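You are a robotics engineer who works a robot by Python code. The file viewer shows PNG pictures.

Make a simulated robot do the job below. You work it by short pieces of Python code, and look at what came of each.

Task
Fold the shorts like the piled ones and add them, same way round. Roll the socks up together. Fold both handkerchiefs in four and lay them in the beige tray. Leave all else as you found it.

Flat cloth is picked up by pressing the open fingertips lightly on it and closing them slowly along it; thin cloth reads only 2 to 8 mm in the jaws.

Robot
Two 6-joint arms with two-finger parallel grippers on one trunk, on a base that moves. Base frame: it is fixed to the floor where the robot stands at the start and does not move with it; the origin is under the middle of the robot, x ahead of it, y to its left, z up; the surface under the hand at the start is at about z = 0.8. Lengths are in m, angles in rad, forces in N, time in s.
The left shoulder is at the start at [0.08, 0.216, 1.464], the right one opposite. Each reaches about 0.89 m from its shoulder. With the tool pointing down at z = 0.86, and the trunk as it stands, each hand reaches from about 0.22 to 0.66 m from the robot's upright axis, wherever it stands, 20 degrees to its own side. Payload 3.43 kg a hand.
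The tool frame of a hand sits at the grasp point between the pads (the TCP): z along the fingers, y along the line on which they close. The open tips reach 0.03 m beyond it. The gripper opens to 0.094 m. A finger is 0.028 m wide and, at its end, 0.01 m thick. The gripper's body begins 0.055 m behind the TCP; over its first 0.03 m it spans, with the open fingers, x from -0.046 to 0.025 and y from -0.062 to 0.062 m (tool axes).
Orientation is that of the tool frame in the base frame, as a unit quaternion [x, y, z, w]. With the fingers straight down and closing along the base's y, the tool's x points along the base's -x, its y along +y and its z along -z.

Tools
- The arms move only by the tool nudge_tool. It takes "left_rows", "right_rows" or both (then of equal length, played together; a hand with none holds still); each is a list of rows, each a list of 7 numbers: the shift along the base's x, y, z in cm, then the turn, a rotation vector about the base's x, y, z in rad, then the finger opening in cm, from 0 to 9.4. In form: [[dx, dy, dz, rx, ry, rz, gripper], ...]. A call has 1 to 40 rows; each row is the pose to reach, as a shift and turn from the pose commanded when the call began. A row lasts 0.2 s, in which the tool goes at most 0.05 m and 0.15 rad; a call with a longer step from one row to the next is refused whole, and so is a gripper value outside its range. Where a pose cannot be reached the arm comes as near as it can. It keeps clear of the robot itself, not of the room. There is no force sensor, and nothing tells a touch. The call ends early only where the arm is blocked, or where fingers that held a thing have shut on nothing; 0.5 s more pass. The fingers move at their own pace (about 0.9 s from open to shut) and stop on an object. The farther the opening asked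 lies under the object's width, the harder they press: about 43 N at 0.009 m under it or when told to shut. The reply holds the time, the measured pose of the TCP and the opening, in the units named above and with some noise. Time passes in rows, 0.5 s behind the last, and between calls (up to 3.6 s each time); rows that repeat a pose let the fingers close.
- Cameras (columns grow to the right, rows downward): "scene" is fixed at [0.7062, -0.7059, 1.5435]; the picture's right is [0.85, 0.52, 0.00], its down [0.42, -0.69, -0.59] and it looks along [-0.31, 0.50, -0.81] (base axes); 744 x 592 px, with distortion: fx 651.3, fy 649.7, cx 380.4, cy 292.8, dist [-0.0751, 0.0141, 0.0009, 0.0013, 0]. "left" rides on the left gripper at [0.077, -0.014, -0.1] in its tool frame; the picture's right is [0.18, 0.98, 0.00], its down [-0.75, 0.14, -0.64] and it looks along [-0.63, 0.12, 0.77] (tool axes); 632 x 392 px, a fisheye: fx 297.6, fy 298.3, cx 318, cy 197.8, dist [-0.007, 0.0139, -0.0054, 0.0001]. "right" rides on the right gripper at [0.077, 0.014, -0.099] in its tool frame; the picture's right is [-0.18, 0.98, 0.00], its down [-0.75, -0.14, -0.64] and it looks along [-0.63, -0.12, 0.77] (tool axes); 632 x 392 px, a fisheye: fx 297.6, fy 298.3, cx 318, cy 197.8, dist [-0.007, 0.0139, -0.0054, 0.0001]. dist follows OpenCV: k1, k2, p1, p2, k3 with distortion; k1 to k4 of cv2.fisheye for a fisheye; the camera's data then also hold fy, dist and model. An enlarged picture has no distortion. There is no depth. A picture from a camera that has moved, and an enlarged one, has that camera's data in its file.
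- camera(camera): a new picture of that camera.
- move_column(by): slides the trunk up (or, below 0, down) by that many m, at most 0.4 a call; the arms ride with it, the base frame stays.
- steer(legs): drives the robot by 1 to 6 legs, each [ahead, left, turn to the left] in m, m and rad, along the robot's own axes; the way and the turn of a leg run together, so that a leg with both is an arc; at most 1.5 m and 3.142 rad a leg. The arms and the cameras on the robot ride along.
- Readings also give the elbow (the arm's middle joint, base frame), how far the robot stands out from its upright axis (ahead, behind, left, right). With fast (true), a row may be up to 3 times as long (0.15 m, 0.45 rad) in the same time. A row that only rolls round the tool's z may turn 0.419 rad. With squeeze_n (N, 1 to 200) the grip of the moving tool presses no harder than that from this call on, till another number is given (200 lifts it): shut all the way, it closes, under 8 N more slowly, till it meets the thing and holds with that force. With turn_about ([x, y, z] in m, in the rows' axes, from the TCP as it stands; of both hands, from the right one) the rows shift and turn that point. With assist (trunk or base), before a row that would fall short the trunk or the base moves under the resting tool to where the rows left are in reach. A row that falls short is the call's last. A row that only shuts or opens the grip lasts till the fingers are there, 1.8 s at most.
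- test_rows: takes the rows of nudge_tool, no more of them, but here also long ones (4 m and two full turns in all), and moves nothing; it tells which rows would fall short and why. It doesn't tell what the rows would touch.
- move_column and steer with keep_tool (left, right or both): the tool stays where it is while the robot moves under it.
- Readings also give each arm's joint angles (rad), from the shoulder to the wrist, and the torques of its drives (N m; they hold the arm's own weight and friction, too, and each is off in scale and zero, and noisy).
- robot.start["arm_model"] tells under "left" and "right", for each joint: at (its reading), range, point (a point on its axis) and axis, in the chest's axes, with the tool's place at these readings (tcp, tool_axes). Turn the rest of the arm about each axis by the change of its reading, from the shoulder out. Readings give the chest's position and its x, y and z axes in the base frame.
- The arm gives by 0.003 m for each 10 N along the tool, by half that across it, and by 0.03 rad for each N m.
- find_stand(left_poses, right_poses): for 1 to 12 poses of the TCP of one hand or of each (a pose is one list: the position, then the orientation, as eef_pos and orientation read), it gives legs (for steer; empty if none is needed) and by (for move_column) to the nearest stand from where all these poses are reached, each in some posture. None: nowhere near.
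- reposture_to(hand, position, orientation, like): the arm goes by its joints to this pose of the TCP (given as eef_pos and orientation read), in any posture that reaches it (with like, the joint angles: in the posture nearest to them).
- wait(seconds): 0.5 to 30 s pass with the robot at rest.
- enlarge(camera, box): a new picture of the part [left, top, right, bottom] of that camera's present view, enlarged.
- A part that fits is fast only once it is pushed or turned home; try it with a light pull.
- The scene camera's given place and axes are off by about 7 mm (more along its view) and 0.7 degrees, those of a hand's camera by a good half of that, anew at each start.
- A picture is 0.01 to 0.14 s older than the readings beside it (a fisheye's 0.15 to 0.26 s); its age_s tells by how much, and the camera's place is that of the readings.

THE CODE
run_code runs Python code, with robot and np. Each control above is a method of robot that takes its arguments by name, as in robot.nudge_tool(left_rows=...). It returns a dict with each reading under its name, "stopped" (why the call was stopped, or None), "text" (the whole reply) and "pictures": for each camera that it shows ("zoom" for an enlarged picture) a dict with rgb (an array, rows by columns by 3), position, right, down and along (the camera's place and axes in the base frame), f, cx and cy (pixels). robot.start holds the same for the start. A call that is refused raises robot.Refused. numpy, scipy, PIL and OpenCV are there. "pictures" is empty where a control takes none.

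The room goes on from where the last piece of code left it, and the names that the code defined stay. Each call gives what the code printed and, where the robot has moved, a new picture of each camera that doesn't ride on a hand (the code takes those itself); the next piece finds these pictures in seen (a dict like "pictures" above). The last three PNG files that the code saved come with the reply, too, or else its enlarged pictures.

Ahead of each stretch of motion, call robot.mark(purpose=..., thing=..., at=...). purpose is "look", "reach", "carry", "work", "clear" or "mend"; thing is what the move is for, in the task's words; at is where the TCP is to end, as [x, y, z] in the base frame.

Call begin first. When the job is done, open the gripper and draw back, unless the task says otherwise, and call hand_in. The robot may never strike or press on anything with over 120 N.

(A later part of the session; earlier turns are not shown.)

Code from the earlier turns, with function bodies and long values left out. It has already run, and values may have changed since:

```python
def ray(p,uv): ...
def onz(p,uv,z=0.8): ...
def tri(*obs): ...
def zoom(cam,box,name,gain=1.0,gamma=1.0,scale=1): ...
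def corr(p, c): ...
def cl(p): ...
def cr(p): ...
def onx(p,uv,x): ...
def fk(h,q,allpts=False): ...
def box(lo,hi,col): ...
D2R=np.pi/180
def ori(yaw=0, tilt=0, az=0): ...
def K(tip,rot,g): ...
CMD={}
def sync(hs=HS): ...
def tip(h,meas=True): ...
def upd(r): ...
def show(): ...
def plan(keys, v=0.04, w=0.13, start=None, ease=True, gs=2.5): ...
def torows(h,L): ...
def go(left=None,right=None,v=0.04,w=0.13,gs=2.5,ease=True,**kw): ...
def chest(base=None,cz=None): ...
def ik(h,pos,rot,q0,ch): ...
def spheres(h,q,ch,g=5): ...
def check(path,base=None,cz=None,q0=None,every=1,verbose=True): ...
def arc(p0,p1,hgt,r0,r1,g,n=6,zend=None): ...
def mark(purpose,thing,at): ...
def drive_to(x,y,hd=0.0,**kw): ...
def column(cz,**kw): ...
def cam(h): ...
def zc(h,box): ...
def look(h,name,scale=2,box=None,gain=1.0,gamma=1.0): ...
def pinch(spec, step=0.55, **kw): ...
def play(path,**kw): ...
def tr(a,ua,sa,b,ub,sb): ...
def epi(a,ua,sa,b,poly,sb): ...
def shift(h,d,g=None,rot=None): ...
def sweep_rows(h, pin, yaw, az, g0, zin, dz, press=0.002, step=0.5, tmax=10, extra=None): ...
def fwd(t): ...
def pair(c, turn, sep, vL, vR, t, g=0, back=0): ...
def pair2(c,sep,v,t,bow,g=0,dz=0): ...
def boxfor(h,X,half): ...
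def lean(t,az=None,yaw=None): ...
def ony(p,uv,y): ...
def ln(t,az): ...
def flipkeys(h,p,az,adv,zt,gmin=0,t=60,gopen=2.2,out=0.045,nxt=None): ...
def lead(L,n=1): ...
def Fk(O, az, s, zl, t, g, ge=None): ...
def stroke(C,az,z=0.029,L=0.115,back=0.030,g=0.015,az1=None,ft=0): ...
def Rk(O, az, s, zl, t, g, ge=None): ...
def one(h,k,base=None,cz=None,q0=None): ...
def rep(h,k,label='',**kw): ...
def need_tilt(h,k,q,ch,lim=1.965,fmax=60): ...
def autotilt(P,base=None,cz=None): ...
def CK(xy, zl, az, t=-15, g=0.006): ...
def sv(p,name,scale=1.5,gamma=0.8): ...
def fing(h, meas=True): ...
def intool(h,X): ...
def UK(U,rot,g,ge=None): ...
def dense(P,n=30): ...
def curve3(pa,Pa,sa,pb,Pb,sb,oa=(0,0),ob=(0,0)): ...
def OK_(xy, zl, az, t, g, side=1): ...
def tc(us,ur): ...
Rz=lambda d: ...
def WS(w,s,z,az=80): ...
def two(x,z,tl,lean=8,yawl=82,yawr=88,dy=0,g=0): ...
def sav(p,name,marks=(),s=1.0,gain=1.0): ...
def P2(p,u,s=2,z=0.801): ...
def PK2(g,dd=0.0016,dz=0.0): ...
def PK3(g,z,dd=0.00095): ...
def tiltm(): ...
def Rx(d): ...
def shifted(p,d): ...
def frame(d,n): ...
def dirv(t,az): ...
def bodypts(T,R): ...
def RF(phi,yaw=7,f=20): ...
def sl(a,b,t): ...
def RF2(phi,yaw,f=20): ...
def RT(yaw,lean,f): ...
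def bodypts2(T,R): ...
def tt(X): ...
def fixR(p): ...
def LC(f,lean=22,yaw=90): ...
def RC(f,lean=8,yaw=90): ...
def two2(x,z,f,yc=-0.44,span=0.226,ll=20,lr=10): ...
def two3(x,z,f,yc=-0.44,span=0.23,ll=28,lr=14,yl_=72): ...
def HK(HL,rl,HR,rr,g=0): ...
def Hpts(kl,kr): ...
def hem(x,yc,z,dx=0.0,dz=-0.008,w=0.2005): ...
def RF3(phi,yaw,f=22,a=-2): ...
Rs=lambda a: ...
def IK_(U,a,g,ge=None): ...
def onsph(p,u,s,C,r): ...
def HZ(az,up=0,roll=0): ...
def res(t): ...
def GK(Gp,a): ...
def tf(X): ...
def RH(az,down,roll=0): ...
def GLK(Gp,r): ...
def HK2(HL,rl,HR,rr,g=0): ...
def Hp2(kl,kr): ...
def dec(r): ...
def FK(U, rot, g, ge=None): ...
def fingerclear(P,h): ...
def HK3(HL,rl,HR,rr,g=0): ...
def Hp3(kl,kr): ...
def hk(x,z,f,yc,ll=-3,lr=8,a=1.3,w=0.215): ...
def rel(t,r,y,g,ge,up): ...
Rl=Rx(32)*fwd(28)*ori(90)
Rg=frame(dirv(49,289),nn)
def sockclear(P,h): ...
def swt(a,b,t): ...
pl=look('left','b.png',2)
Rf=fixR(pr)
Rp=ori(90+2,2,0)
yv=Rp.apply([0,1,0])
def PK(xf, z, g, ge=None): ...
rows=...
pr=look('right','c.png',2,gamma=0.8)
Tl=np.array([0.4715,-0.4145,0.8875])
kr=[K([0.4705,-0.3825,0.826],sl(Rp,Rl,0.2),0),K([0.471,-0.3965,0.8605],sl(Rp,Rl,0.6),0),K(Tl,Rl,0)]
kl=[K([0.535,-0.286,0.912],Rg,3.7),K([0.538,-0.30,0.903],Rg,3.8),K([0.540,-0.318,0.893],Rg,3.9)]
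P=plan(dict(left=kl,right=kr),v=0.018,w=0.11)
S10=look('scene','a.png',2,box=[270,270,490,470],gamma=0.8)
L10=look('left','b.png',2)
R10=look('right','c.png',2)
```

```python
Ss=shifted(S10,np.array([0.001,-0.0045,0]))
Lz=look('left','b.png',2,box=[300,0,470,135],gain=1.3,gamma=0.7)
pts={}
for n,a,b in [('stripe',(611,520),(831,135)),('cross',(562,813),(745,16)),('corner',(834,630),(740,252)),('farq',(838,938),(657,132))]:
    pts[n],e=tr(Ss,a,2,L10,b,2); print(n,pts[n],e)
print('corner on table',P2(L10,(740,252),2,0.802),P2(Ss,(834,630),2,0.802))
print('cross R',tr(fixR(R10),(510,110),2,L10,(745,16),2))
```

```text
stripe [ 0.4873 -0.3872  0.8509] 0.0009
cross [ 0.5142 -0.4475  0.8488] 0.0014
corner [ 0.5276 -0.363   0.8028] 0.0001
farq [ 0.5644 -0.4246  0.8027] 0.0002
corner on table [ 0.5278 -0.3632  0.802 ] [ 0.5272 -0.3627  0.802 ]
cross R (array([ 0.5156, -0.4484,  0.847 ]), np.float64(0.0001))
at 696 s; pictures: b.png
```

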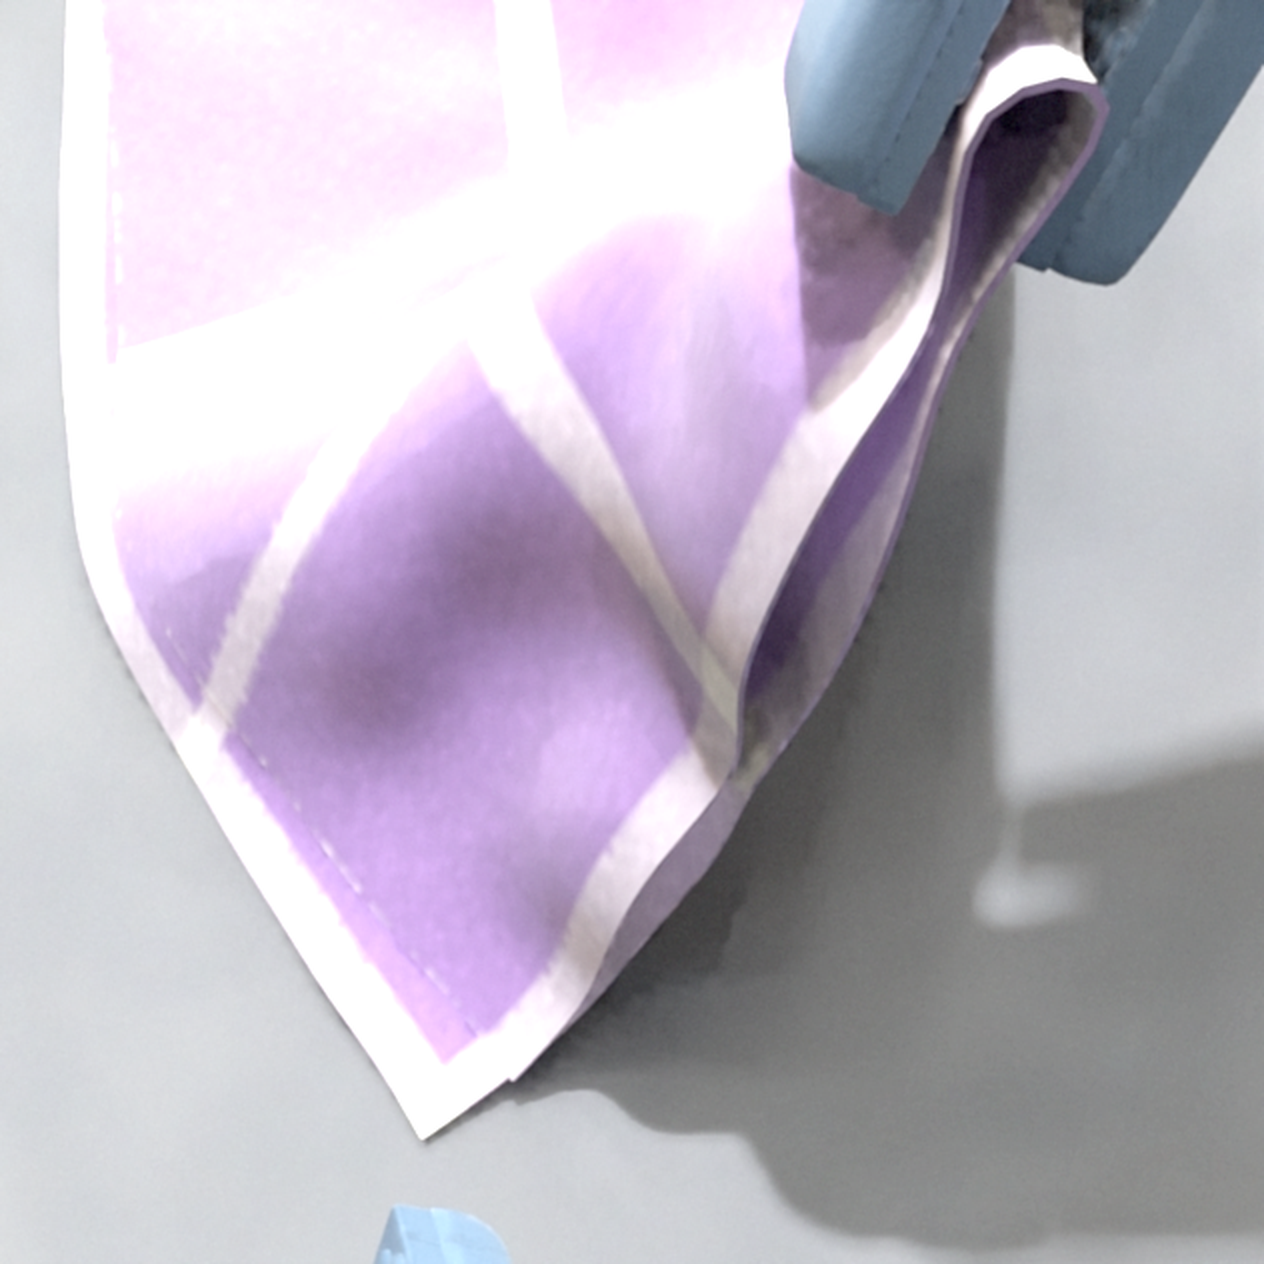

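```python
def matchcurve(pa,ua,sa,pb,poly,sb):
    poly=np.array(poly,float); best=None
    for i in range(len(poly)-1):
        for t in np.linspace(0,1,25):
            u=poly[i]*(1-t)+poly[i+1]*t
            X,e=tri((pa,np.array(ua)/sa),(pb,u/sb))
            if best is None or e[0]<best[1]: best=(X,e[0],u)
    return np.round(best[0],4),round(float(best[1]),4),np.round(best[2])
poly=[(497,405),(550,435),(585,460),(607,487),(613,522),(650,542),(685,567),(720,607),(768,620)]
E=[]
for u in [(935,320),(860,440),(790,570),(745,690),(735,775),(690,830),(640,885),(590,1000),(512,1080)]:
    r=matchcurve(Lz,u,2,Ss,poly,2); print(u,r); E.append(r[0])
poly2=[(611,530),(603,600),(592,680),(585,750),(562,813)]
for u in [(690,640),(630,540),(570,440),(520,350)]: print('stripe',u,matchcurve(Lz,u,2,Ss,poly2,2))
poly3=[(562,813),(620,828),(700,857),(760,890),(805,920)]
for u in [(380,410),(310,510),(255,610),(215,700)]: print('cross stripe',u,matchcurve(Lz,u,2,Ss,poly3,2))
```

```text
(935, 320) (array([ 0.4742, -0.3959,  0.8912]), 0.0001, array([532., 425.]))
(860, 440) (array([ 0.479 , -0.3927,  0.8834]), 0.0001, array([562., 443.]))
(790, 570) (array([ 0.4841, -0.3894,  0.8724]), 0.0001, array([593., 470.]))
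(745, 690) (array([ 0.4876, -0.3886,  0.8555]), 0.0, array([612., 516.]))
(735, 775) (array([ 0.4884, -0.3851,  0.8457]), 0.0, array([625., 529.]))
(690, 830) (array([ 0.4929, -0.3825,  0.8401]), 0.0001, array([650., 542.]))
(640, 885) (array([ 0.4985, -0.3803,  0.8329]), 0.0, array([679., 563.]))
(590, 1000) (array([ 0.5051, -0.3755,  0.8133]), 0.0, array([717., 604.]))
(512, 1080) (array([ 0.5151, -0.3692,  0.8051]), 0.0007, array([768., 620.]))
stripe (690, 640) (array([ 0.493 , -0.401 ,  0.8465]), 0.0, array([604., 594.]))
stripe (630, 540) (array([ 0.4994, -0.4145,  0.8459]), 0.0, array([595., 660.]))
stripe (570, 440) (array([ 0.506 , -0.4277,  0.8464]), 0.0, array([588., 724.]))
stripe (520, 350) (array([ 0.5108, -0.4352,  0.8523]), 0.0004, array([585., 750.]))
cross stripe (380, 410) (array([ 0.5289, -0.4407,  0.8413]), 0.0, array([650., 839.]))
cross stripe (310, 510) (array([ 0.5392, -0.4358,  0.8332]), 0.0, array([708., 861.]))
cross stripe (255, 610) (array([ 0.5491, -0.4314,  0.8222]), 0.0, array([760., 890.]))
cross stripe (215, 700) (array([ 0.5579, -0.4276,  0.8099]), 0.0001, array([805., 920.]))
at 696 s; pictures: none, as the robot has not moved
```

```python
un=lambda v: np.array(v,float)/np.linalg.norm(v)
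nn=un([0.82,0.32,0.47]); ss=un([0.42,-0.90,-0.07]); ss=un(ss-(ss@nn)*nn); ee=np.cross(nn,ss); print(ss,ee)
dg=np.cos(28*D2R)*ss+np.sin(28*D2R)*ee; Rg2=frame(dg,nn); aa=dg; print(dg,np.degrees(np.arccos(-dg[2])),np.degrees(np.arctan2(dg[1],dg[0]))%360)
Tg=pts['stripe']+0.012*ee+0.027*ss-0.003*nn; print(Tg)
r0=CMD['left'][1]
kl=[K(Tg-0.068*aa+0.012*nn,sl(r0,Rg2,0.85),3.9),K(Tg-0.042*aa+0.001*nn,Rg2,3.9),K(Tg,Rg2,3.9)]
P=plan(dict(left=kl),v=[0.022,0.016,0.012],w=0.11); print(len(P['left'])); q=check(P,every=1)
print('body low',bodypts2(Tg,Rg2)[:,2].min(), sockclear(P,'left'))
print(robot.test_rows(left_rows=torows('left',P['left']))['text'])
```

```text
[ 0.4025 -0.9118 -0.0815] [ 0.4033  0.2565 -0.8784]
[ 0.5448 -0.6846 -0.4843] 61.03356159943324 308.5094080880469
[ 0.5005 -0.4097  0.8367]
11
 0 | l [ 0.42  0.08  1.64  0.89 -1.69  1.05] e0.000 wall0.257 sill0.32 tab0.115 | gap 0.089
 1 | l [ 0.43 -0.03  1.73  0.92 -1.63  1.07] e0.000 wall0.282 sill0.33 tab0.108 | gap 0.070
 2 | l [ 0.44 -0.11  1.78  0.96 -1.56  1.09] e0.000 wall0.299 sill0.34 tab0.100 | gap 0.053
 3 | l [ 0.44 -0.19  1.81  0.99 -1.48  1.10] e0.000 wall0.311 sill0.34 tab0.091 | gap 0.039
 4 | l [ 0.42 -0.23  1.81  1.03 -1.38  1.11] e0.000 wall0.314 sill0.34 tab0.081 | gap 0.029
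 5 | l [ 0.38 -0.25  1.78  1.04 -1.30  1.11] e0.000 wall0.312 sill0.34 tab0.070 | gap 0.022
 6 | l [ 0.34 -0.25  1.75  1.06 -1.23  1.11] e0.000 wall0.309 sill0.34 tab0.061 | gap 0.021
 7 | l [ 0.30 -0.25  1.72  1.06 -1.19  1.11] e0.000 wall0.304 sill0.34 tab0.054 | gap 0.021
 8 | l [ 0.27 -0.23  1.69  1.07 -1.15  1.11] e0.000 wall0.299 sill0.33 tab0.048 | gap 0.021
 9 | l [ 0.23 -0.22  1.66  1.07 -1.12  1.11] e0.000 wall0.292 sill0.33 tab0.043 | gap 0.021
10 | l [ 0.22 -0.21  1.65  1.07 -1.10  1.12] e0.000 wall0.288 sill0.32 tab0.042 | gap 0.022
body low 0.8302770495943227 [0.074, 0.072, 0.07, 0.073, 0.077, 0.079, 0.083, 0.086, 0.089, 0.092, 0.091]
every row is in reach
at 696 s; pictures: scene
```

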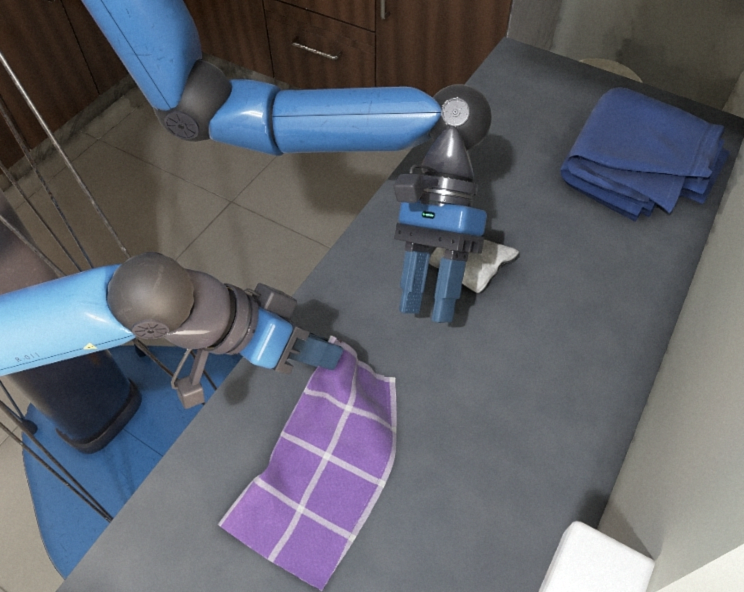

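```python
from scipy.spatial import cKDTree
def boxpts(x,y,z,st=0.006):
    g=[np.linspace(a,b,max(2,int(abs(b-a)/st)+1)) for a,b in (x,y,z)]; return np.array(np.meshgrid(*g)).reshape(3,-1).T
def gripcloud(h,k):
    p,r,g=k; g=max(g,0.4)/200; sy=0.014 if h=='right' else -0.014
    L=[boxpts((-.014,.014),(s*g,s*(g+.011)),(0.012,.03),0.004) for s in(1,-1)]+[boxpts((-.016,.016),(s*g,s*(g+.02)),(-.055,.012)) for s in(1,-1)]
    L+=[boxpts((-.026,.026),(-.063,.063),(-.12,-.055)),boxpts((-.053,-.025),(-.028,.028),(-.13,-.06)),boxpts((.06,.108),(sy-.022,sy+.022),(-.135,-.088)),boxpts((.02,.07),(sy-.01,sy+.01),(-.14,-.115)),boxpts((-.04,.04),(-.04,.04),(-.2,-.12),0.01)]
    return p+r.apply(np.vstack(L))
def handgap(kl,kr): return float(cKDTree(gripcloud('right',kr)).query(gripcloud('left',kl))[0].min())
gaps=[round(handgap(k,(CMD['right'][0],CMD['right'][1],0.9)),3) for k in P['left']]; print(gaps)
print([round(float(cKDTree(gripcloud('left',k)).query(np.array(E))[0].min()),3) for k in P['left']])
if min(gaps)>0.012:
    mark('reach','purple handkerchief',kl[-1][0])
    print(play(P)); show()
    S11=look('scene','a.png',2,box=[270,270,490,470],gamma=0.8); L11=look('left','b.png',2); Lz=look('left','c.png',1.5,box=[240,40,420,200])
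```

```text
[0.075, 0.058, 0.045, 0.035, 0.027, 0.026, 0.025, 0.025, 0.014, 0.006, 0.006]
[0.061, 0.05, 0.042, 0.036, 0.03, 0.018, 0.01, 0.008, 0.007, 0.008, 0.01]
at 696 s; pictures: none, as the robot has not moved
```

```python
kR=(CMD['right'][0],CMD['right'][1],0.9); CR=gripcloud('right',kR); TR=cKDTree(CR)
for ang in (28,22,17):
  for sh,bite in ((0.012,0.027),(0.014,0.025)):
    dg=np.cos(ang*D2R)*ss+np.sin(ang*D2R)*ee; R2=frame(dg,nn); T2=pts['stripe']+sh*ee+bite*ss-0.003*nn
    k=K(T2,R2,3.9); CL=gripcloud('left',k); d,i=TR.query(CL); j=d.argmin()
    print(ang,sh,bite,round(d[j],3),'left local',np.round(R2.inv().apply(CL[j]-k[0]),3),'right local',np.round(kR[1].inv().apply(CR[i[j]]-kR[0]),3),'low',CL[:,2].min().round(3))
```

```text
28 0.012 0.027 0.006 left local [ 0.108  0.008 -0.088] right local [-0.053  0.022 -0.06 ] low 0.812
28 0.014 0.025 0.009 left local [ 0.108  0.008 -0.088] right local [-0.053  0.022 -0.06 ] low 0.81
22 0.012 0.027 0.02 left local [ 0.108  0.008 -0.088] right local [-0.053  0.028 -0.06 ] low 0.811
22 0.014 0.025 0.022 left local [ 0.108  0.008 -0.088] right local [-0.053  0.028 -0.06 ] low 0.81
17 0.012 0.027 0.032 left local [ 0.016  0.02  -0.   ] right local [0.006 0.016 0.03 ] low 0.81
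17 0.014 0.025 0.035 left local [0.016 0.019 0.006] right local [0.01  0.016 0.03 ] low 0.809
at 696 s; pictures: none, as the robot has not moved
```

```python
ang=21; dg=np.cos(ang*D2R)*ss+np.sin(ang*D2R)*ee; Rg2=frame(dg,nn); aa=dg
Tg=pts['stripe']+0.011*ee+0.027*ss-0.003*nn
kl=[K(Tg-0.068*aa+0.012*nn,sl(r0,Rg2,0.85),3.9),K(Tg-0.042*aa+0.001*nn,Rg2,3.9),K(Tg,Rg2,3.9)]
P=plan(dict(left=kl),v=[0.022,0.016,0.012],w=0.11); q=check(P,every=3)
gaps=[round(handgap(k,kR),3) for k in P['left']]; print(gaps,'body low',bodypts2(Tg,Rg2)[:,2].min(),min(sockclear(P,'left')))
if min(gaps)>0.015:
    mark('reach','purple handkerchief',kl[-1][0])
    print(play(P)); show()
    S11=look('scene','a.png',2,box=[270,270,490,470],gamma=0.8); L11=look('left','b.png',2); Lz=look('left','c.png',1.5,box=[240,40,420,200])
```

```text
0 | l [ 0.42  0.08  1.63  0.90 -1.69  1.04] e0.000 wall0.258 sill0.32 tab0.112 | gap 0.090
 3 | l [ 0.49 -0.17  1.70  1.10 -1.49  1.01] e0.000 wall0.312 sill0.35 tab0.073 | gap 0.041
 6 | l [ 0.37 -0.20  1.61  1.20 -1.29  0.98] e0.000 wall0.305 sill0.34 tab0.043 | gap 0.026
 9 | l [ 0.28 -0.17  1.54  1.21 -1.19  0.98] e0.000 wall0.288 sill0.32 tab0.032 | gap 0.026
[0.076, 0.059, 0.047, 0.038, 0.032, 0.031, 0.03, 0.029, 0.025, 0.022] body low 0.8204435728313437 0.056
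True
left tip [ 0.5001 -0.4107  0.8378] err mm [-0.  -0.7  0.1] rot 0.006 open 0.0398 q [0.281, -0.166, 0.0, 1.546, 1.206, -1.196, 0.984] tau [-0.42, 5.06, 1.14, 8.78, 1.06, -0.07, 0.13]
right tip [ 0.4713 -0.4152  0.8867] err mm [-0.2 -0.7 -0.8] rot 0.003 open 0.0084 q [-0.698, -0.054, 0.0, 1.852, 0.077, -1.075, -0.757] tau [0.02, 6.9, -0.15, 5.29, 0.06, 1.21, -0.17]
t 698.7 base [0.0233, -0.5191, -0.014] chest [0.0242, -0.5212, 1.3905]
at 699 s; pictures: scene, a.png, b.png, c.png
```

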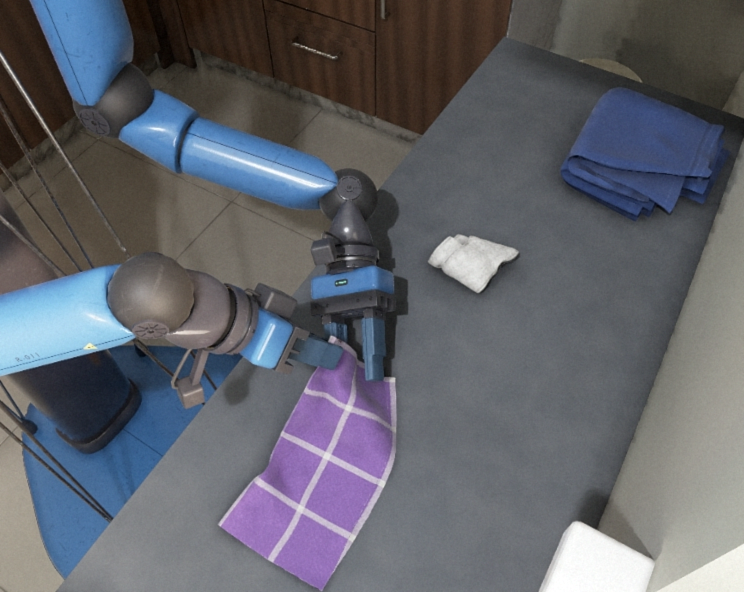

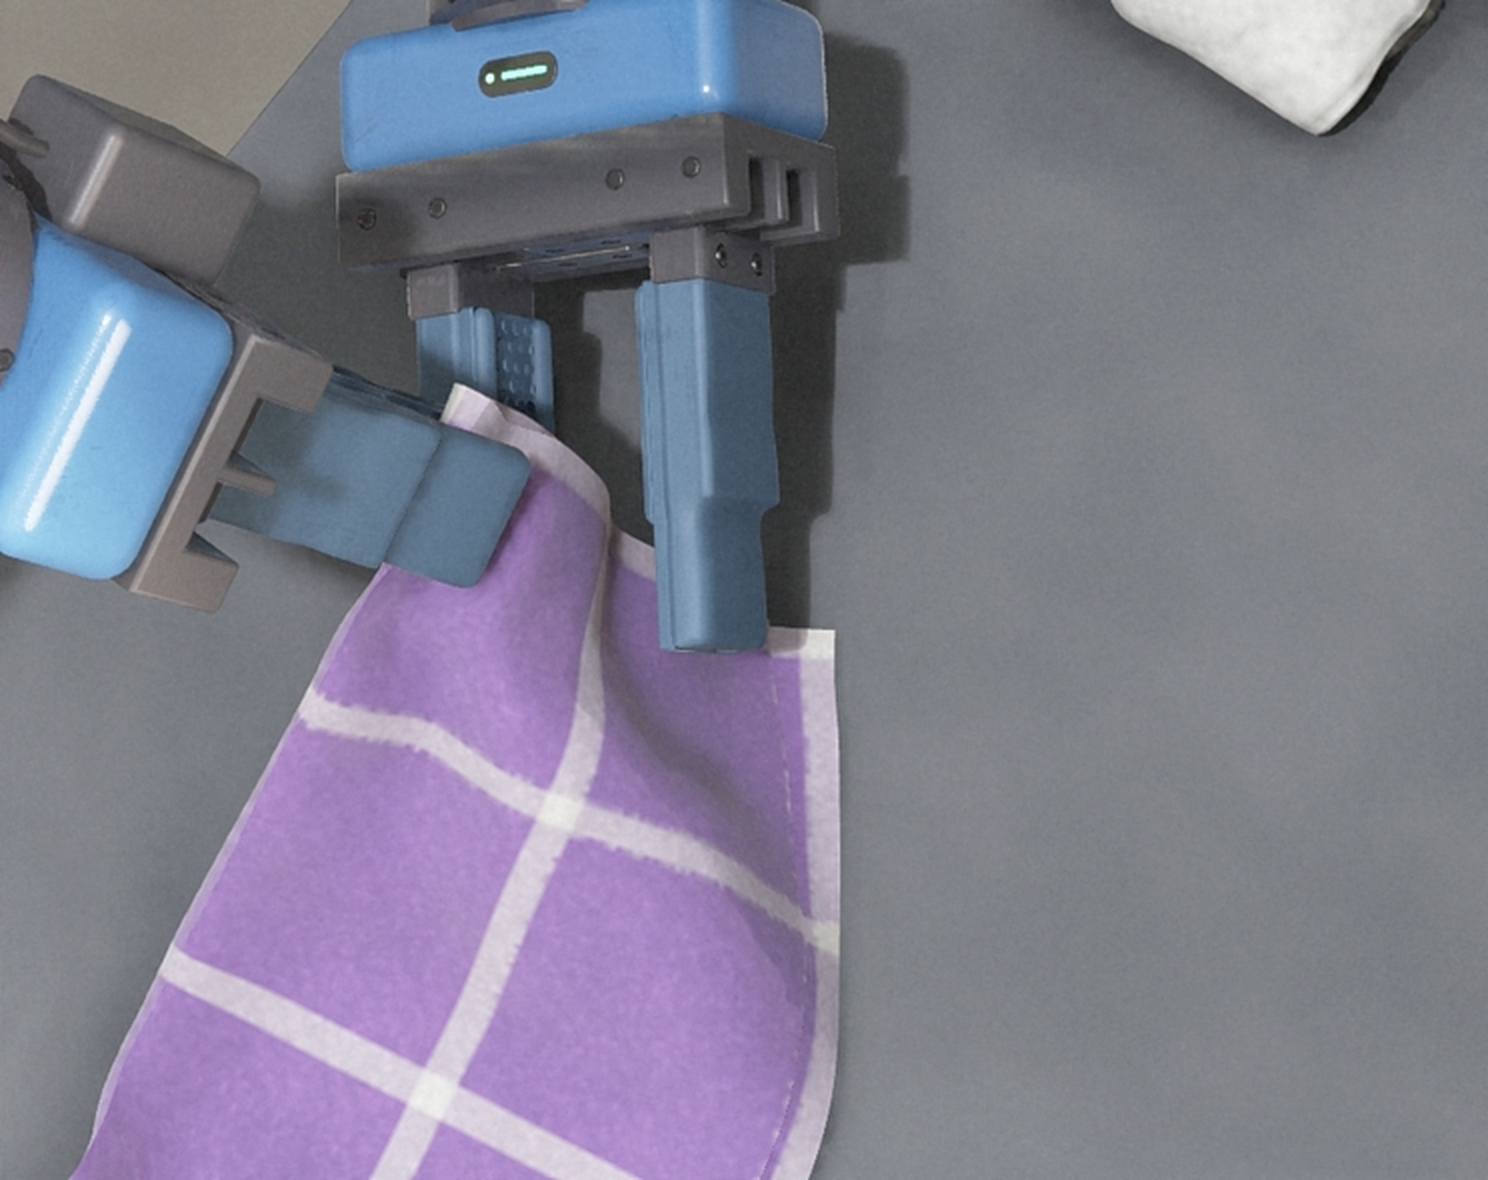

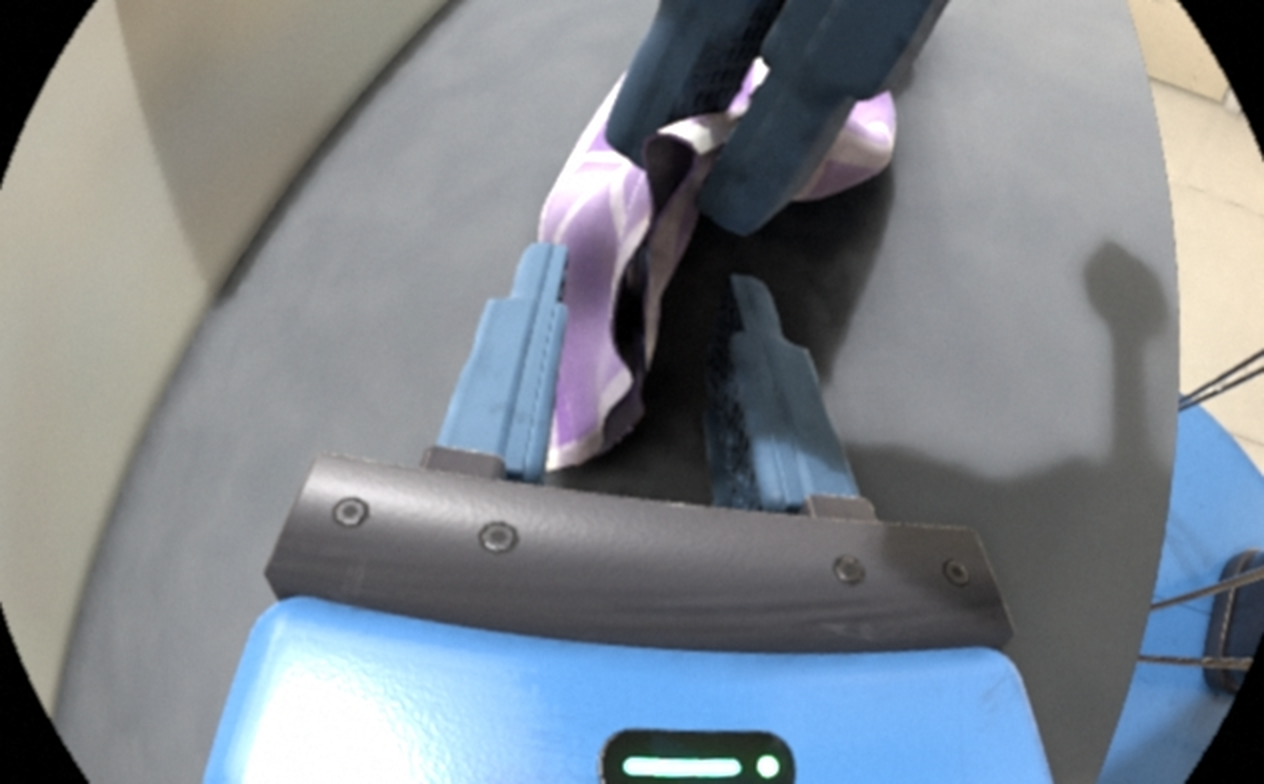

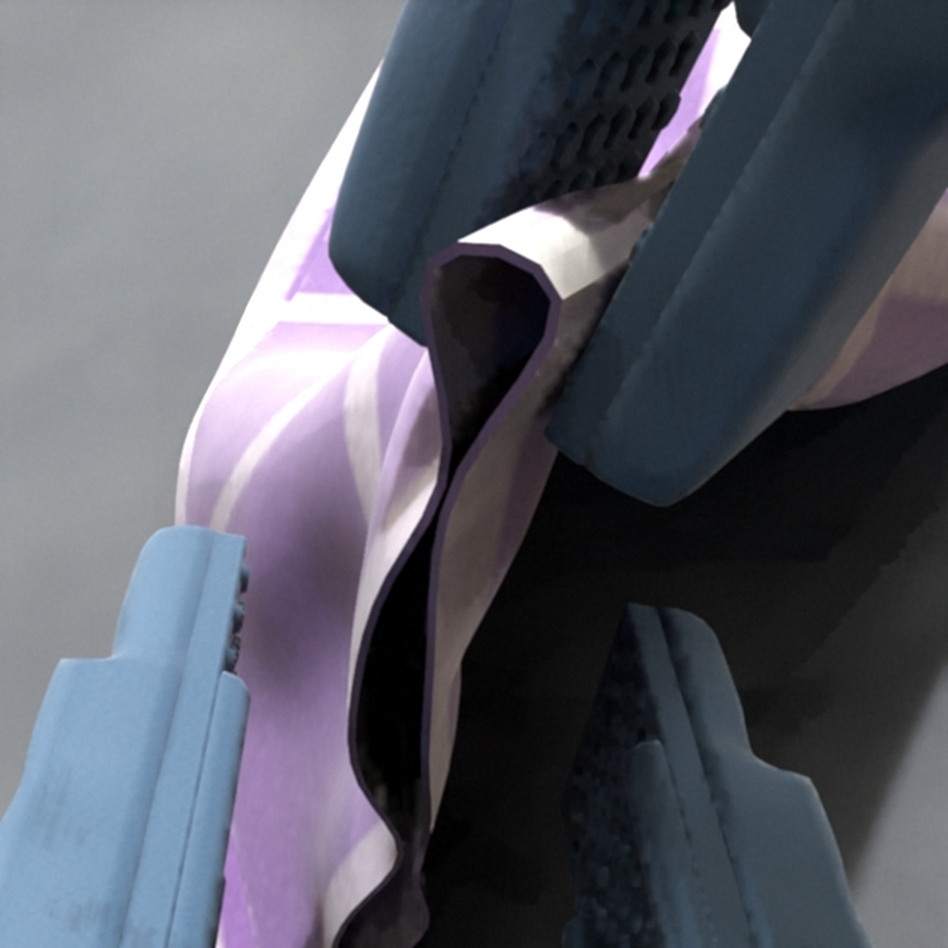

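```python
mark('reach','purple handkerchief',K(Tg,Rg2,0)[0])
P=plan(dict(left=[K(Tg+0.001*aa+0.001*nn,Rg2,2.0),K(Tg+0.002*aa+0.0015*nn,Rg2,0.0),K(Tg+0.003*aa+0.0015*nn,Rg2,0.0)]),v=[0.01,0.01,0.0004],gs=1.0,ease=False); print(len(P['left']))
print(play(P)); show()
Lz=look('left','c.png',1.5,box=[240,40,420,200]); S11=look('scene','a.png',2,box=[270,270,490,470],gamma=0.8)
Rpk=ori(45,14,0); dl=Rl.apply([0,0,1])
kr=[K(Tl-0.002*dl,Rl,1.7),K(Tl-0.033*dl+[0,-0.004,0],Rl,2.2),K([0.425,-0.52,0.93],sl(Rl,Rpk,0.2),2.6),K([0.405,-0.70,0.93],sl(Rl,Rpk,0.65),3.0),K([0.42,-0.89,0.92],Rpk,3.4)]
P=plan(dict(right=kr),v=[0.01,0.018,0.04,0.044,0.044],w=0.135,gs=0.7); print(len(P['right'])); q=check(P,every=3)
print([round(handgap(CMD['left'],k),3) for k in P['right'][:8]])
print(robot.test_rows(right_rows=torows('right',P['right']))['text'])
```

```text
7
True
left tip [ 0.5032 -0.4124  0.8375] err mm [ 0.3 -0.6  0.4] rot 0.005 open 0.0065 q [0.272, -0.159, 0.0, 1.539, 1.206, -1.187, 0.988] tau [-1.32, 5.65, 0.98, 8.63, 1.2, 0.02, 0.14]
right tip [ 0.4712 -0.4152  0.8867] err mm [-0.3 -0.7 -0.8] rot 0.003 open 0.0084 q [-0.698, -0.054, 0.0, 1.852, 0.077, -1.075, -0.757] tau [0.02, 6.96, 0.02, 5.31, 0.08, 1.25, -0.15]
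t 705.6 base [0.0233, -0.519, -0.014] chest [0.0241, -0.5212, 1.3905]
16
 0 | r [-0.69 -0.05  1.85  0.08 -1.08 -0.76] e0.000 wall0.330 sill0.28 tab0.118 | gap 0.037
 3 | r [-0.69 -0.08  1.92  0.08 -1.12 -0.76] e0.000 wall0.330 sill0.29 tab0.131 | gap 0.048
 6 | r [-0.56 -0.24  2.21  0.08 -1.34 -0.75] e0.000 wall0.366 sill0.32 tab0.173 | gap 0.132
 9 | r [-0.20 -0.34  2.35  0.14 -1.56 -0.87] e0.000 wall0.384 sill0.33 tab0.187 | gap 0.240
12 | r [ 0.25 -0.26  2.32  0.17 -1.77 -1.12] e0.000 wall0.383 sill0.33 tab0.193 | gap 0.297
15 | r [ 0.52 -0.08  2.15  0.13 -1.86 -1.27] e0.000 wall0.366 sill0.31 tab0.189 | gap 0.315
[0.021, 0.021, 0.022, 0.036, 0.054, 0.076, 0.114, 0.153]
every row is in reach
at 706 s; pictures: scene, c.png, a.png
```

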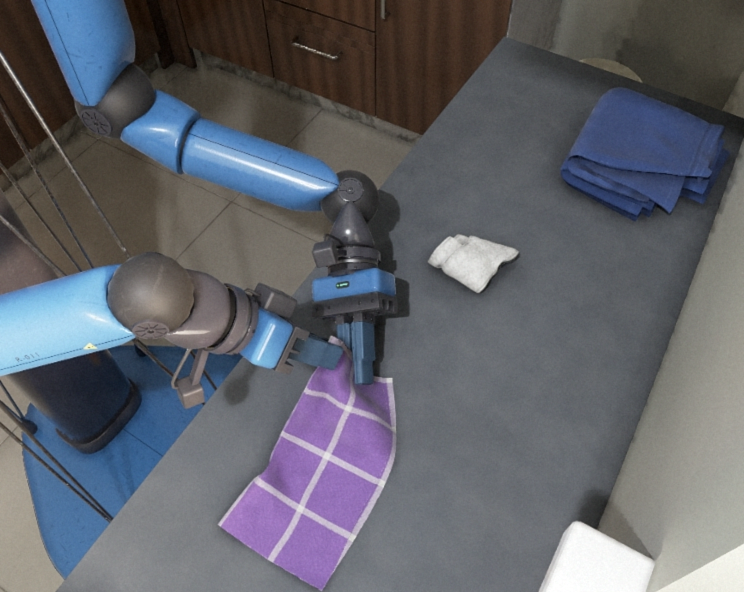

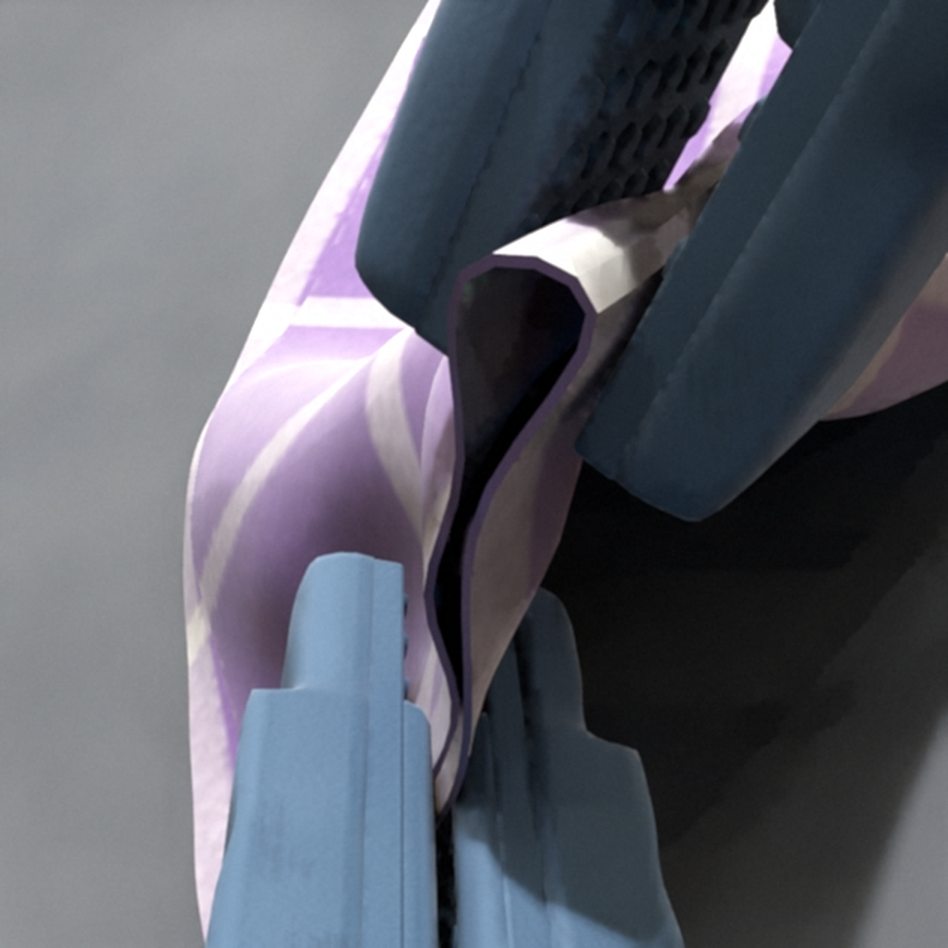

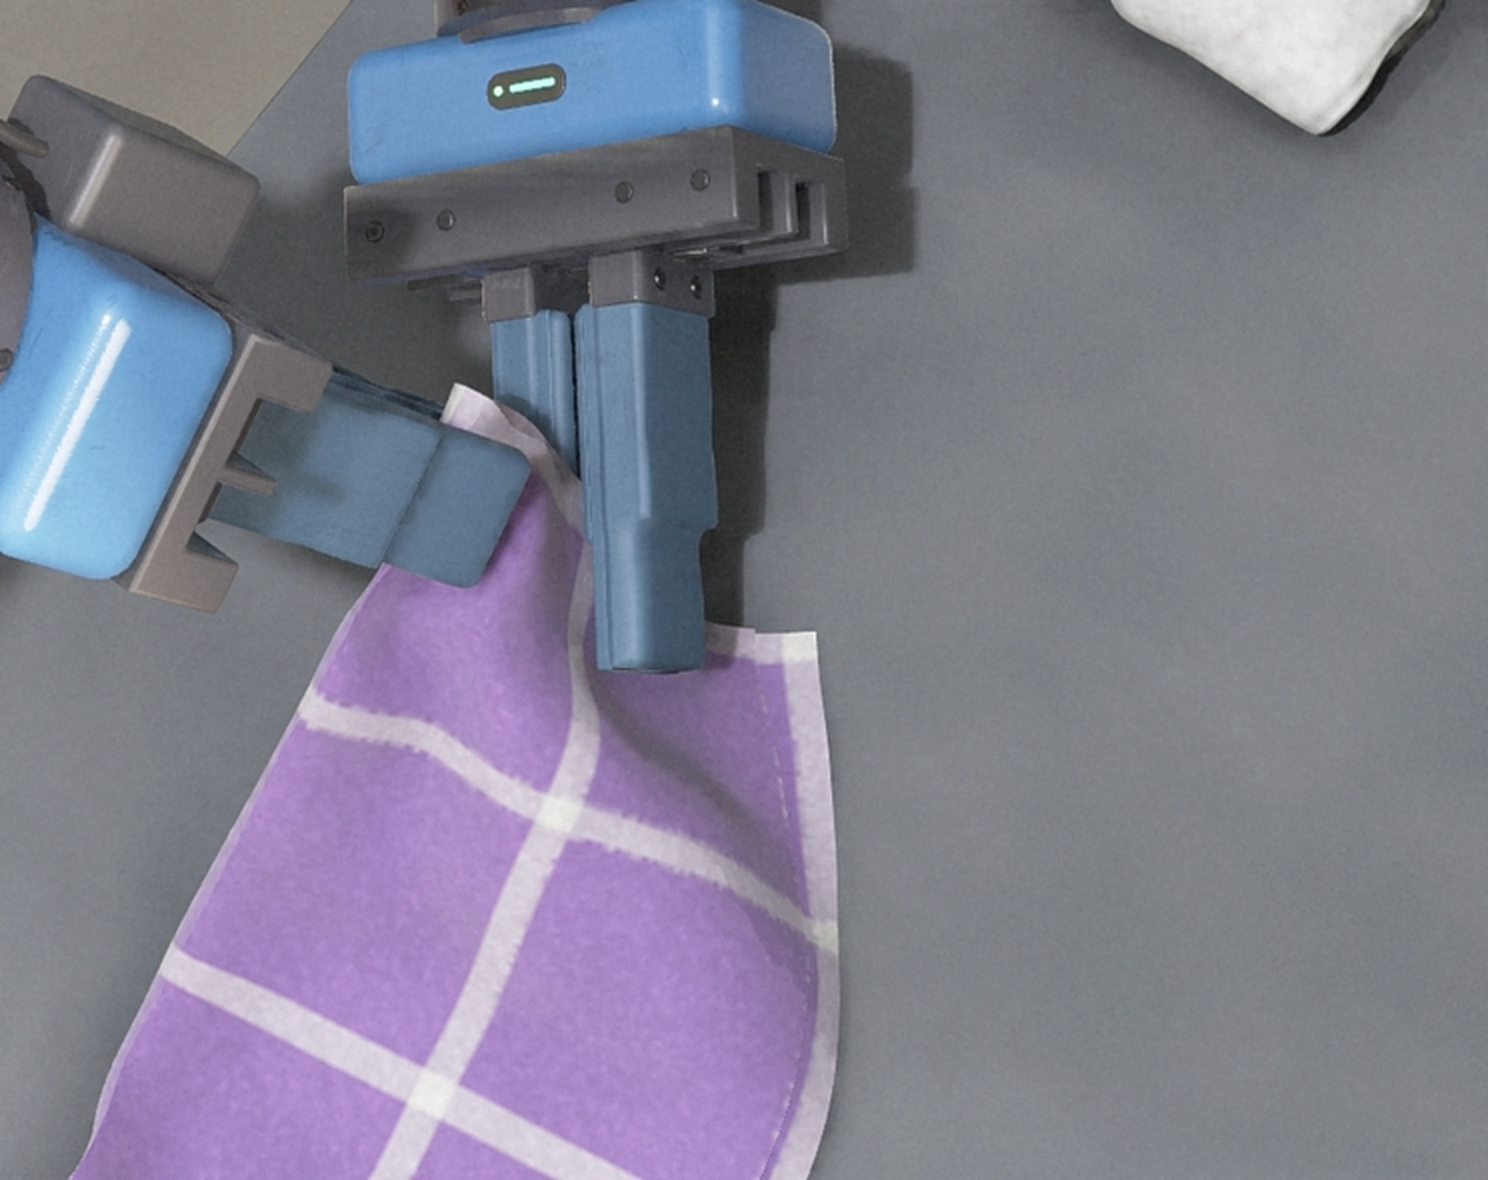

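```python
Rpk=ori(75,14,0)
kr=[K(Tl-0.002*dl,Rl,1.7),K(Tl-0.033*dl+[0,-0.004,0],Rl,2.2),K([0.425,-0.52,0.93],sl(Rl,Rpk,0.2),2.6),K([0.405,-0.70,0.93],sl(Rl,Rpk,0.65),3.0),K([0.42,-0.89,0.92],Rpk,3.4)]
P=plan(dict(right=kr),v=[0.01,0.018,0.04,0.044,0.044],w=0.135,gs=0.6); print(len(P['right'])); q=check(P,every=5)
mark('clear','purple handkerchief',kr[-1][0])
print(play(P)); show()
S12=look('scene','a.png',2,box=[190,290,510,592],gamma=0.8); L12=look('left','b.png',2); R12=look('right','c.png',2)
```

```text
17
 0 | r [-0.69 -0.05  1.85  0.08 -1.08 -0.76] e0.000 wall0.330 sill0.28 tab0.118 | gap 0.037
 5 | r [-0.67 -0.13  2.04  0.08 -1.22 -0.77] e0.000 wall0.344 sill0.30 tab0.152 | gap 0.075
10 | r [-0.14 -0.32  2.35  0.18 -1.62 -1.19] e0.000 wall0.382 sill0.33 tab0.186 | gap 0.252
15 | r [ 0.47 -0.12  2.20  0.14 -1.86 -1.75] e0.000 wall0.362 sill0.30 tab0.188 | gap 0.308
16 | r [ 0.52 -0.08  2.15  0.13 -1.86 -1.79] e0.000 wall0.357 sill0.30 tab0.187 | gap 0.315
True
left tip [ 0.503  -0.4123  0.8373] err mm [ 0.1 -0.5  0.2] rot 0.005 open 0.0063 q [0.272, -0.159, 0.0, 1.539, 1.206, -1.187, 0.988] tau [-0.9, 5.65, 1.11, 8.56, 1.14, -0.02, 0.11]
right tip [ 0.4189 -0.8905  0.9201] err mm [-1.1 -0.5  0.1] rot 0.005 open 0.0334 q [0.52, -0.082, 0.0, 2.161, 0.134, -1.864, -1.791] tau [-0.29, 5.06, -0.14, 4.66, 0.0, 0.61, -0.1]
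t 710.2 base [0.0232, -0.5191, -0.014] chest [0.0239, -0.521, 1.3905]
at 710 s; pictures: scene, a.png, b.png, c.png
```

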